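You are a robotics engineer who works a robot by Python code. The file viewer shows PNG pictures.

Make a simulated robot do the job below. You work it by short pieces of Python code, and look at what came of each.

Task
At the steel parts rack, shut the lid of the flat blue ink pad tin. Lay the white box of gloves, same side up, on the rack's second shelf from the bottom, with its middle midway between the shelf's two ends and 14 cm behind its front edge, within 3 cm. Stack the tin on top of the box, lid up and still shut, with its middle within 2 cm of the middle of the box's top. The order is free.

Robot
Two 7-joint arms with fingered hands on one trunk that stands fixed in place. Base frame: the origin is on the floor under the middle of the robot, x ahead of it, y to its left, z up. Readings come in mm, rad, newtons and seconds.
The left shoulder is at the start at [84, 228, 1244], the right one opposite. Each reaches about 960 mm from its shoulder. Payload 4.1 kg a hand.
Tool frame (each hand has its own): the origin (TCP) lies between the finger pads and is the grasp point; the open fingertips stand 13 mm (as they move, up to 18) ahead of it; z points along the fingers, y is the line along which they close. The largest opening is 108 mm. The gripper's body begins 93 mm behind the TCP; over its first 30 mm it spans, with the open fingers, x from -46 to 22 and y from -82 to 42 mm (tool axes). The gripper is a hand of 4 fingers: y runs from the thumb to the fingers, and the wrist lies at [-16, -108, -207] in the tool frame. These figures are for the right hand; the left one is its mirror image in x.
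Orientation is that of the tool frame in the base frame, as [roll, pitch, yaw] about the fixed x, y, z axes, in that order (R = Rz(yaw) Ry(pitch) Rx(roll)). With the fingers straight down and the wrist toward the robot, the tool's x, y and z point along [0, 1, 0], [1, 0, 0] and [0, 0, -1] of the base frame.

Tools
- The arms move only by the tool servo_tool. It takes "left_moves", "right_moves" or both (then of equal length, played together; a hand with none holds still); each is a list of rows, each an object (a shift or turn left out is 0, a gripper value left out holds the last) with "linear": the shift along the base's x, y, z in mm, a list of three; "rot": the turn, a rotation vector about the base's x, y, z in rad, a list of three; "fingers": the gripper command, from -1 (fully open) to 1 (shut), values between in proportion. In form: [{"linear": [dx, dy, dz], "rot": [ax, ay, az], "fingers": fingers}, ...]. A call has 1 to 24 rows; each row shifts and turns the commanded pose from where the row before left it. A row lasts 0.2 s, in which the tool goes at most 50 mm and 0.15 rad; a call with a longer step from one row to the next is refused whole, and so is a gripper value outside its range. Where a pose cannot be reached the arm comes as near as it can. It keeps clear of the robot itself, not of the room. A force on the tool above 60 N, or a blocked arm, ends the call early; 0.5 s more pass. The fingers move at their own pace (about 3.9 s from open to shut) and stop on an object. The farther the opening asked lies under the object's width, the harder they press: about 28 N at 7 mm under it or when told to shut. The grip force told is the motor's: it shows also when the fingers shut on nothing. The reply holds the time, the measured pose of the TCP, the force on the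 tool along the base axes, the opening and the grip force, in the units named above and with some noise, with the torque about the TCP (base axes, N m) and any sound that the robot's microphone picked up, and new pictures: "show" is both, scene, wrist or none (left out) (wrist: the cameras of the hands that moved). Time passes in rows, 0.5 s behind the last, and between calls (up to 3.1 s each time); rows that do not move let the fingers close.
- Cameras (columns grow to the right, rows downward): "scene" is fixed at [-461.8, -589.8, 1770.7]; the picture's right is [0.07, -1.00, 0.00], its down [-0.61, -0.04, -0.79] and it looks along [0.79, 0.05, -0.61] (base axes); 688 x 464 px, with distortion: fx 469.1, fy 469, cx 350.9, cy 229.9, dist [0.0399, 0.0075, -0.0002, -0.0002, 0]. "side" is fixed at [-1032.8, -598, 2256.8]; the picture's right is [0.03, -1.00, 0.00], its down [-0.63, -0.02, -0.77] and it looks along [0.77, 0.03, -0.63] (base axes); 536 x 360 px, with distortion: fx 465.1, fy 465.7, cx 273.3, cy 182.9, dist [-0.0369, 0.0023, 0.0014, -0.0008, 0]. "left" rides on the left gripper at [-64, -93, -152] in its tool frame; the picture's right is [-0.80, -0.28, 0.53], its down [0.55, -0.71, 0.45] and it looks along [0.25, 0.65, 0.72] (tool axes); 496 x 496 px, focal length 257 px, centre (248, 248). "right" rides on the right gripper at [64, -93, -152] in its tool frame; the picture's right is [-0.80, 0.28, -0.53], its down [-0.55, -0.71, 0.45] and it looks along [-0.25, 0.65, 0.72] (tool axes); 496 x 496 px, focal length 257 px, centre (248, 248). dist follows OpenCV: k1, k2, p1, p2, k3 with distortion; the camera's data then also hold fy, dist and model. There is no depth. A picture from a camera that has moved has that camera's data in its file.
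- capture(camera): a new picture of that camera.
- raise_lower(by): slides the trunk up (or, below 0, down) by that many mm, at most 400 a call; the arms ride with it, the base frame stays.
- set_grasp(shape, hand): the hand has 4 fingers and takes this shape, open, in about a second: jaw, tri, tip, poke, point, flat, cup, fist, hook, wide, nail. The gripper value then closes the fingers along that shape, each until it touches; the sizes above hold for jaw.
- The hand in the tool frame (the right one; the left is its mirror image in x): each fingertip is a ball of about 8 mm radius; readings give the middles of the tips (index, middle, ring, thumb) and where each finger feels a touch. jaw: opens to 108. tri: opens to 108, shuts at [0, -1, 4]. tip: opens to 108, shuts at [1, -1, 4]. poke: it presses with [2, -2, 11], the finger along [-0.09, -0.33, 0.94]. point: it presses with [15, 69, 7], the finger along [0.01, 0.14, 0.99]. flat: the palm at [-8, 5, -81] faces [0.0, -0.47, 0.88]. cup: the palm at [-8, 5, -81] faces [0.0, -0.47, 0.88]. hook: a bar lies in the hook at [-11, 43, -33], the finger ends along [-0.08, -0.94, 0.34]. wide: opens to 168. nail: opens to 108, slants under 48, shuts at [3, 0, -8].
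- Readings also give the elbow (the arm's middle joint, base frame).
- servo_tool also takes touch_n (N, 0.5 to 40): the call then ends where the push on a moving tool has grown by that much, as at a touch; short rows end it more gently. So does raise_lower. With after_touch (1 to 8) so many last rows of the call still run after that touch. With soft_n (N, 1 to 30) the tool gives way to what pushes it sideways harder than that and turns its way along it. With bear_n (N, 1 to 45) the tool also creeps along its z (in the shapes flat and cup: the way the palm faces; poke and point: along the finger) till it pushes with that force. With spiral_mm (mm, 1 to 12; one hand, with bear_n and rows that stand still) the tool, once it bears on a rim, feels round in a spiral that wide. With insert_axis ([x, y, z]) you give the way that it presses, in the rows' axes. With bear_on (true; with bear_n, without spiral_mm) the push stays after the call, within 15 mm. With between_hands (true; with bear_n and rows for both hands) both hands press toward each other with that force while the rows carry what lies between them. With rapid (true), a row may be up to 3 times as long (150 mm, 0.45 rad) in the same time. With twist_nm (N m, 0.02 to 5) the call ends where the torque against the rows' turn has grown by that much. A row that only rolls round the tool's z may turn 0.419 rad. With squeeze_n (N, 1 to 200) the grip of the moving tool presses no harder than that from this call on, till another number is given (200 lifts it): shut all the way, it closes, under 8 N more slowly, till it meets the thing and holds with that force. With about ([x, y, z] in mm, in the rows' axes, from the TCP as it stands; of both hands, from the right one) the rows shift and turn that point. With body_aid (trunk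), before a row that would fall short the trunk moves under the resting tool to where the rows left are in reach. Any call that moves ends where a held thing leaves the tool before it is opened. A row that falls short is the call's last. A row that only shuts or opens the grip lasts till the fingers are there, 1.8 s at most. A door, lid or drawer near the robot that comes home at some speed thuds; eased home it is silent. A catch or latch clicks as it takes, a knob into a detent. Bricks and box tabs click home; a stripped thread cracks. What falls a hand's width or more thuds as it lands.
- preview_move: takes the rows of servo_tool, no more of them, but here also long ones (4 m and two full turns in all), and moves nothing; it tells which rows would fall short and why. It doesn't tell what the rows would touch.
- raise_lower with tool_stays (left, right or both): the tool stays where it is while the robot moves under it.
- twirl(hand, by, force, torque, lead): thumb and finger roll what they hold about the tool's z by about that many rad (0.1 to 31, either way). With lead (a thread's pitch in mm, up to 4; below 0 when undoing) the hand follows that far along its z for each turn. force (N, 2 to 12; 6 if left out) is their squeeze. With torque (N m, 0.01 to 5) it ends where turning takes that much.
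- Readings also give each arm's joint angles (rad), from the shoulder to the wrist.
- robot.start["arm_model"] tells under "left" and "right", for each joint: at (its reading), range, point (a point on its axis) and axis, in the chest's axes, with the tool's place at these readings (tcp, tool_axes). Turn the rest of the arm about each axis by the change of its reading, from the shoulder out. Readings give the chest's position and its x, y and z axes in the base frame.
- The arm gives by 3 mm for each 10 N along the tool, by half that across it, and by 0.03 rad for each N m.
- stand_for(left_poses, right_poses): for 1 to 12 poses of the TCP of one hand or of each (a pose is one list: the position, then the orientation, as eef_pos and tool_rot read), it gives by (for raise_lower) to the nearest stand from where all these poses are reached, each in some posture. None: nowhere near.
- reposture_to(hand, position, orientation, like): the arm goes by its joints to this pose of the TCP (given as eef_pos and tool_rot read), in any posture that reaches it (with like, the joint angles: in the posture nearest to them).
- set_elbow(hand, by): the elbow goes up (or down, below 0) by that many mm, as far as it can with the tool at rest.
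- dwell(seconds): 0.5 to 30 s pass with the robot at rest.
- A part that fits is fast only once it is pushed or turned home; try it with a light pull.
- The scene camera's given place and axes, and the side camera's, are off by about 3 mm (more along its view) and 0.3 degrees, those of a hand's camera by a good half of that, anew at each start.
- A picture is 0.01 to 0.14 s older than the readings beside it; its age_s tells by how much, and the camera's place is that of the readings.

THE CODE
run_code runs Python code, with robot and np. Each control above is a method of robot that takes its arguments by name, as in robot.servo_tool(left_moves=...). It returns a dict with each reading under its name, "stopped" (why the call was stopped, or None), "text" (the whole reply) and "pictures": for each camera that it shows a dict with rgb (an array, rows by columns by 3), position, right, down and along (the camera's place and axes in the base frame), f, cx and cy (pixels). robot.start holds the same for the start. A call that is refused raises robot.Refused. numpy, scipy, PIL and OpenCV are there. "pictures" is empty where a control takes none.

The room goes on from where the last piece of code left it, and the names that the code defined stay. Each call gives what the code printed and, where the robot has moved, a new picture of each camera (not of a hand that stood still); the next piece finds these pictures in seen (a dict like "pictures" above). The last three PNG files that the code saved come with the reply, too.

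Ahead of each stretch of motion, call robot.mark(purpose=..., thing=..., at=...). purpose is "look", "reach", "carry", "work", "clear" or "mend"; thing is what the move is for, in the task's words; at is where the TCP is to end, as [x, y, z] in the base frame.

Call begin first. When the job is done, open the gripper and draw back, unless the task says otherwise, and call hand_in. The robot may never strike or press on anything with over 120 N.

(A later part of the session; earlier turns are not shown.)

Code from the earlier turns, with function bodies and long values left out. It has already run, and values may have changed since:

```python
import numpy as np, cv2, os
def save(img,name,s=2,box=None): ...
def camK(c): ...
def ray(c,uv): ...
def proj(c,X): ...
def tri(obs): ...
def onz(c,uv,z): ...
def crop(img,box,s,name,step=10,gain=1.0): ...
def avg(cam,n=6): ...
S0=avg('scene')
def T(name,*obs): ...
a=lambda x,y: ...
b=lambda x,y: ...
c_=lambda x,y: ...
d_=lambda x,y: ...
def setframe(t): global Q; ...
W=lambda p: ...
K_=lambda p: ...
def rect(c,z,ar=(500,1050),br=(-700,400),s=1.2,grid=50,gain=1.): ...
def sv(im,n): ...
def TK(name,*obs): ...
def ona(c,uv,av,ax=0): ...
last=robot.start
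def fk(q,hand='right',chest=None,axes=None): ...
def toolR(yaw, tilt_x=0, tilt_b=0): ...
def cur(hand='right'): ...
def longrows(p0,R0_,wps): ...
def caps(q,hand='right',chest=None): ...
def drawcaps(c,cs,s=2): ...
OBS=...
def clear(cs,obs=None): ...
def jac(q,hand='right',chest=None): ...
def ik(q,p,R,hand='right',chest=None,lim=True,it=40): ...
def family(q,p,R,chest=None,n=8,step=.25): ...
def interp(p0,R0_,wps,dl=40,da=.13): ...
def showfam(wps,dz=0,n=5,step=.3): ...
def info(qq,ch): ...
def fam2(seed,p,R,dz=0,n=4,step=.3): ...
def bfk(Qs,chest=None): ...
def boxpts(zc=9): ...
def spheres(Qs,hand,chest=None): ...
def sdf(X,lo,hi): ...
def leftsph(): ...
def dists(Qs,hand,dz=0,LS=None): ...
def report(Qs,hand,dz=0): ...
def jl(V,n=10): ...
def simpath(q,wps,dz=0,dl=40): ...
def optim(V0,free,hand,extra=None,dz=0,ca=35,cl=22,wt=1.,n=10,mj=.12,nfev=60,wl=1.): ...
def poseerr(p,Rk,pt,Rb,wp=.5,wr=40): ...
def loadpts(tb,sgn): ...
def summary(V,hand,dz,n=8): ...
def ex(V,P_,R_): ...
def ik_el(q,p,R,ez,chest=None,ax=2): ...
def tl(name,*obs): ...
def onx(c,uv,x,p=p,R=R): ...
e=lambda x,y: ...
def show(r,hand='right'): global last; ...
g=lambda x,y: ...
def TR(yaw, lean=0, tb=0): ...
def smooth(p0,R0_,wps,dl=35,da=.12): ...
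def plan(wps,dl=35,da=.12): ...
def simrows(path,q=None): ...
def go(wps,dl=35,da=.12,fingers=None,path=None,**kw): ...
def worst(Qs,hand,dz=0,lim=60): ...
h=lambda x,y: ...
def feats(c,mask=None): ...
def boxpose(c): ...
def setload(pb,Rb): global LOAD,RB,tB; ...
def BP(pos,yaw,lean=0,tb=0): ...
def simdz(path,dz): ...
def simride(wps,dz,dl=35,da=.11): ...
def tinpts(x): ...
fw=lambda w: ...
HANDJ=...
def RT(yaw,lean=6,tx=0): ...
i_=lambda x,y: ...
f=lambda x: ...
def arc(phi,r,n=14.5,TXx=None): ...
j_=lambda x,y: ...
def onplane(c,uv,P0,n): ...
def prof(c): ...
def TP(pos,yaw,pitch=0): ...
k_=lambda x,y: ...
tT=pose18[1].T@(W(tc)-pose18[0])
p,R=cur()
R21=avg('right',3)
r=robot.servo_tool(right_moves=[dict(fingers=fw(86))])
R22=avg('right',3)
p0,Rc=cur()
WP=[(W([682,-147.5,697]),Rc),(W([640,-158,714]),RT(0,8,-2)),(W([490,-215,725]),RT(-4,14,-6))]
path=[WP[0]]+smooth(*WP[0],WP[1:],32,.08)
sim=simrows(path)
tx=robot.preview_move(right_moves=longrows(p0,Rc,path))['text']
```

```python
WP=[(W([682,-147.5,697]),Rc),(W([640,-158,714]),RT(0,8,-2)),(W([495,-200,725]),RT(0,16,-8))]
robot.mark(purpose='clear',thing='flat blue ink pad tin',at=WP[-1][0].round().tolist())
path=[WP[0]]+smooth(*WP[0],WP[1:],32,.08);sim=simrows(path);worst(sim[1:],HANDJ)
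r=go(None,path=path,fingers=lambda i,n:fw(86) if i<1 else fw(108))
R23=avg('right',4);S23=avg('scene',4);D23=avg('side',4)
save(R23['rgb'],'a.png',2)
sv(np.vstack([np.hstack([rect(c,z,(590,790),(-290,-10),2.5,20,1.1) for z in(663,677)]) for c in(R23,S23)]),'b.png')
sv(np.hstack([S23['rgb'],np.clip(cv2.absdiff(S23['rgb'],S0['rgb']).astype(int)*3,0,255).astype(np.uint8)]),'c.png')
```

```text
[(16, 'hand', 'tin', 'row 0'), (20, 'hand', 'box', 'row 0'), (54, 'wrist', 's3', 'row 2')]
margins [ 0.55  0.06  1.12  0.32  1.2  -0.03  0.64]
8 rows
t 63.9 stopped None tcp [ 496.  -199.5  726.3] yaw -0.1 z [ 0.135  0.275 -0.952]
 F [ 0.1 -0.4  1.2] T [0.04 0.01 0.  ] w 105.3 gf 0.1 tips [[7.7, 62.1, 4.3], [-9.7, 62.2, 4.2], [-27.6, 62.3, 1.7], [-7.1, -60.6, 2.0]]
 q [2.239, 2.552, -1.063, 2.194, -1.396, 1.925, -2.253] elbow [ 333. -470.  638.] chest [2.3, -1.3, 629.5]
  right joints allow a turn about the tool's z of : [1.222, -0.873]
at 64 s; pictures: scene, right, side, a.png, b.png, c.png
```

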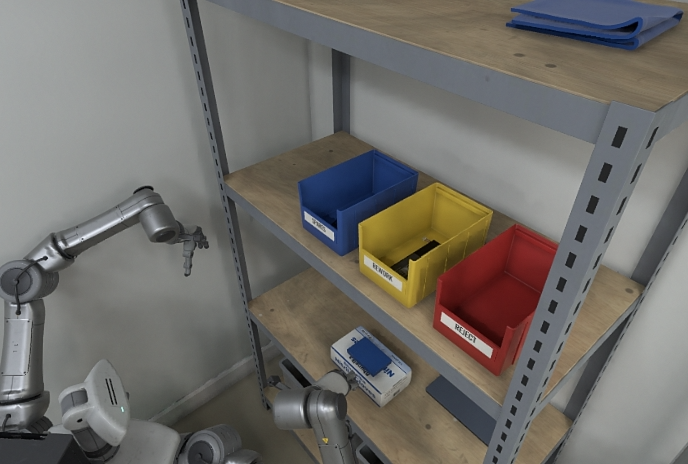

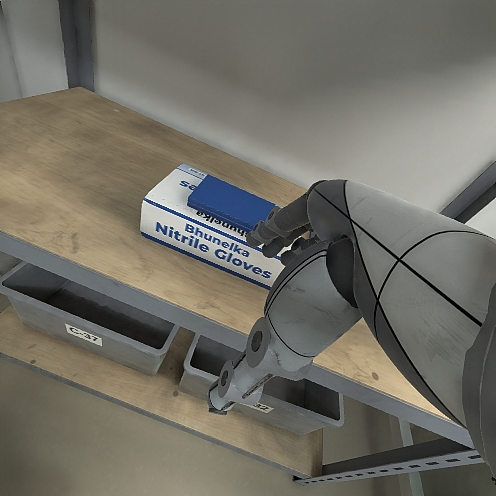

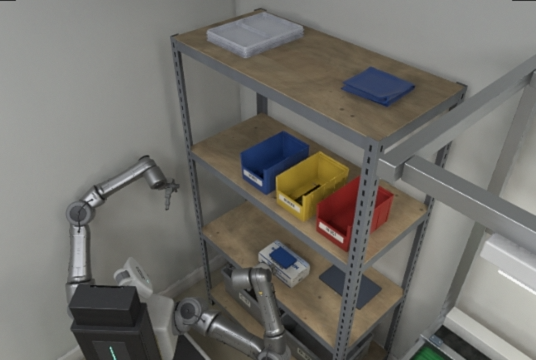

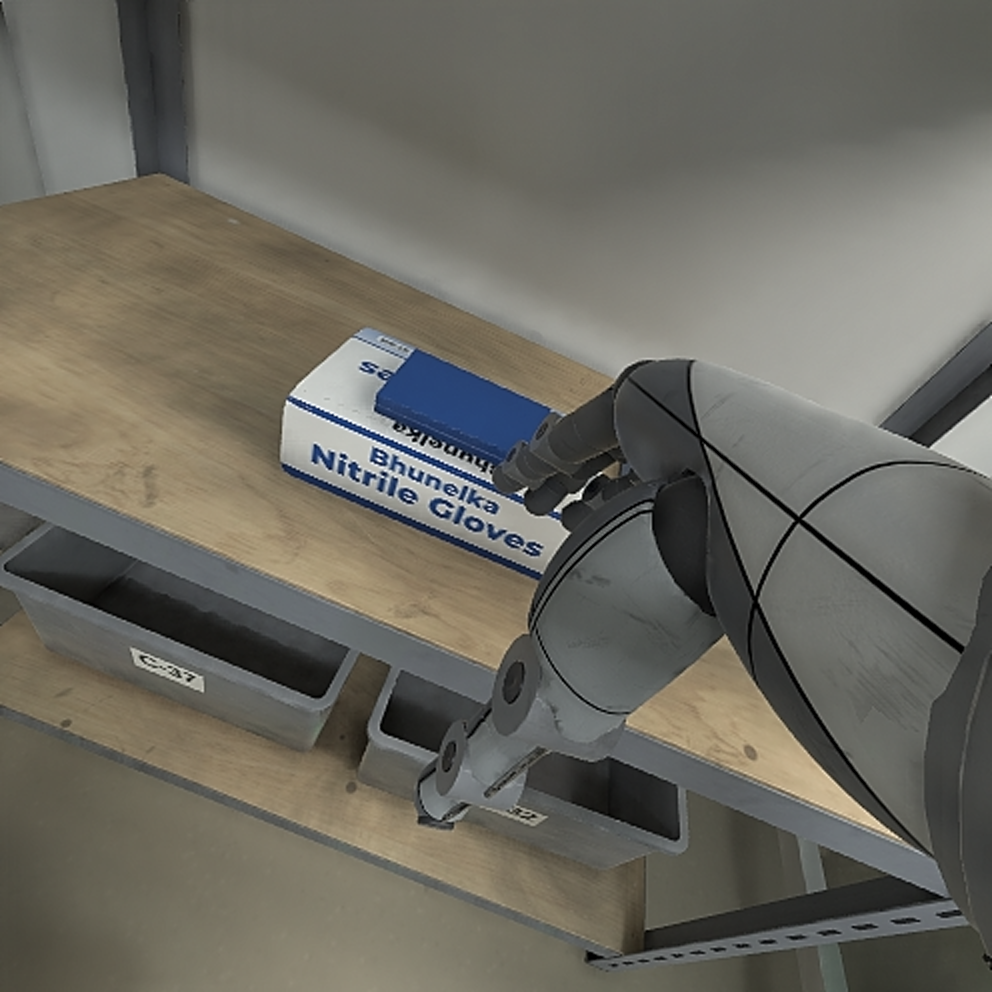

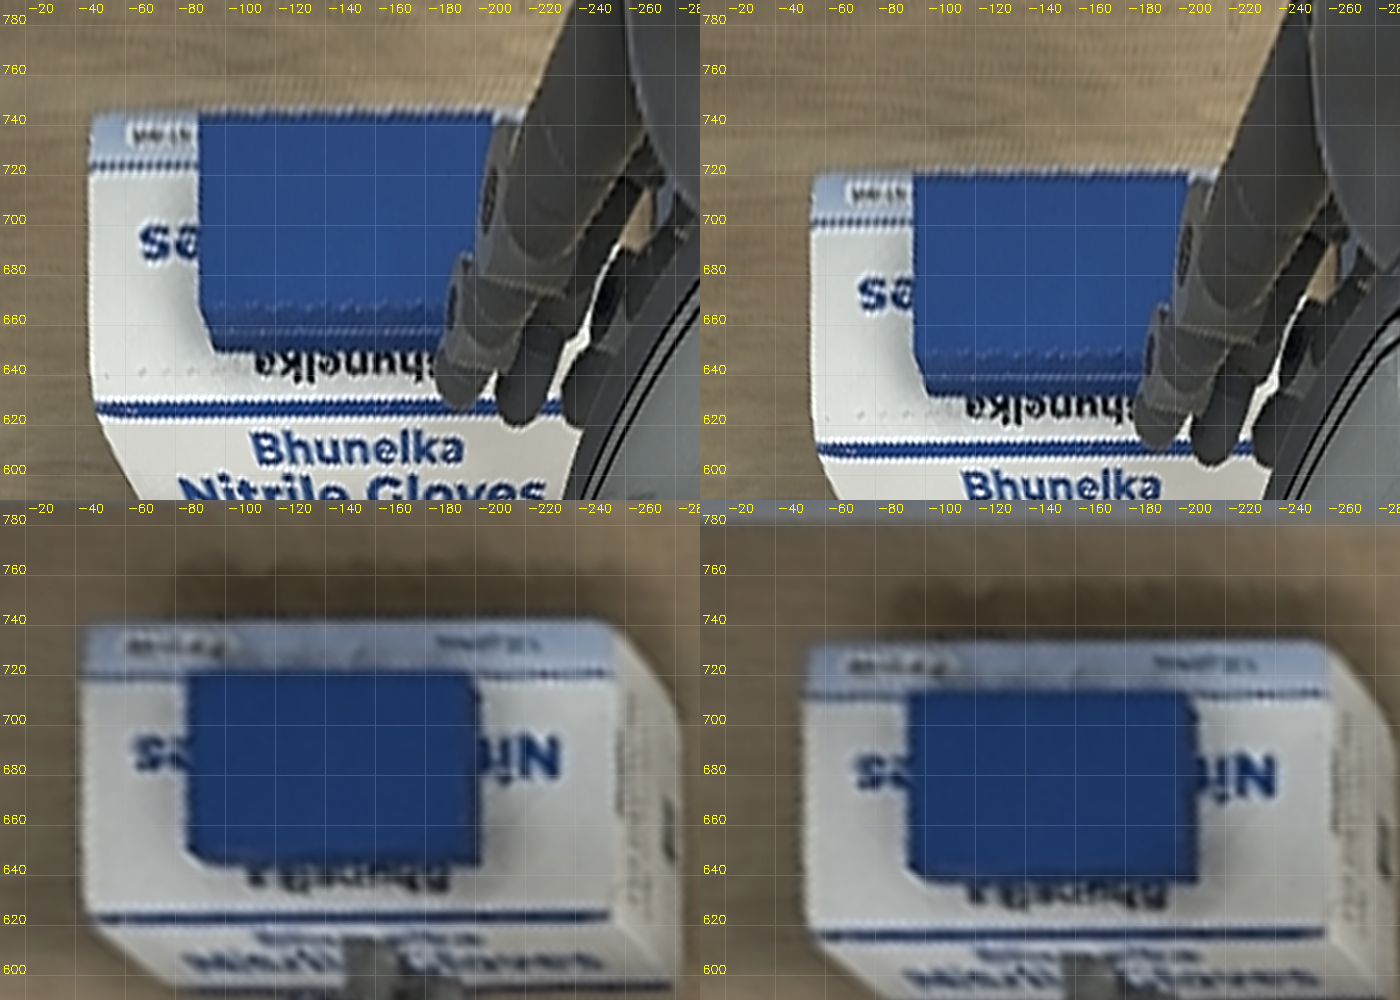

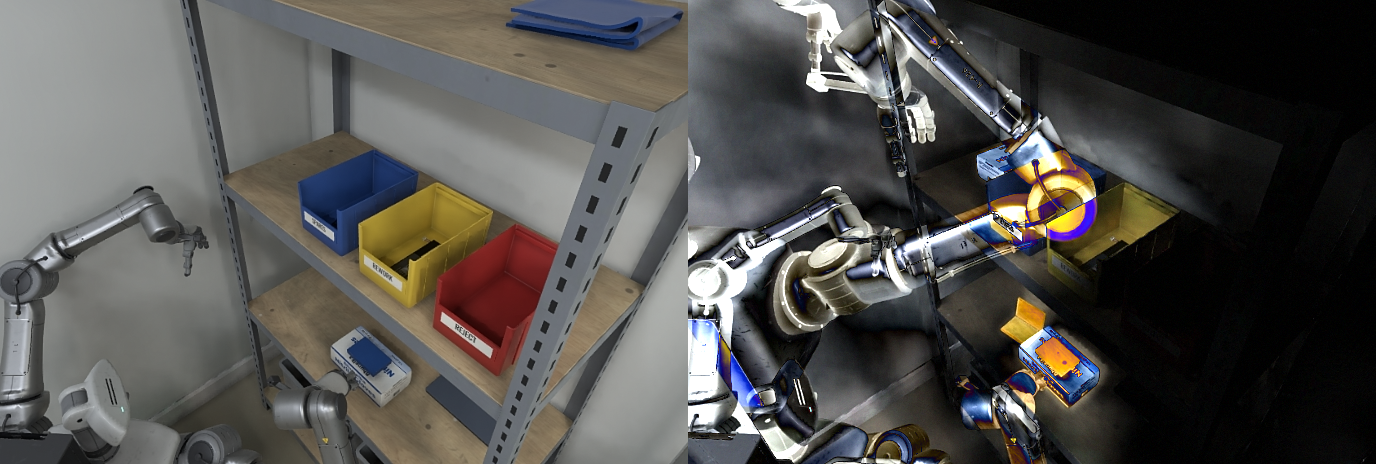

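Request:
hand_in()

```text
Handed in.
```

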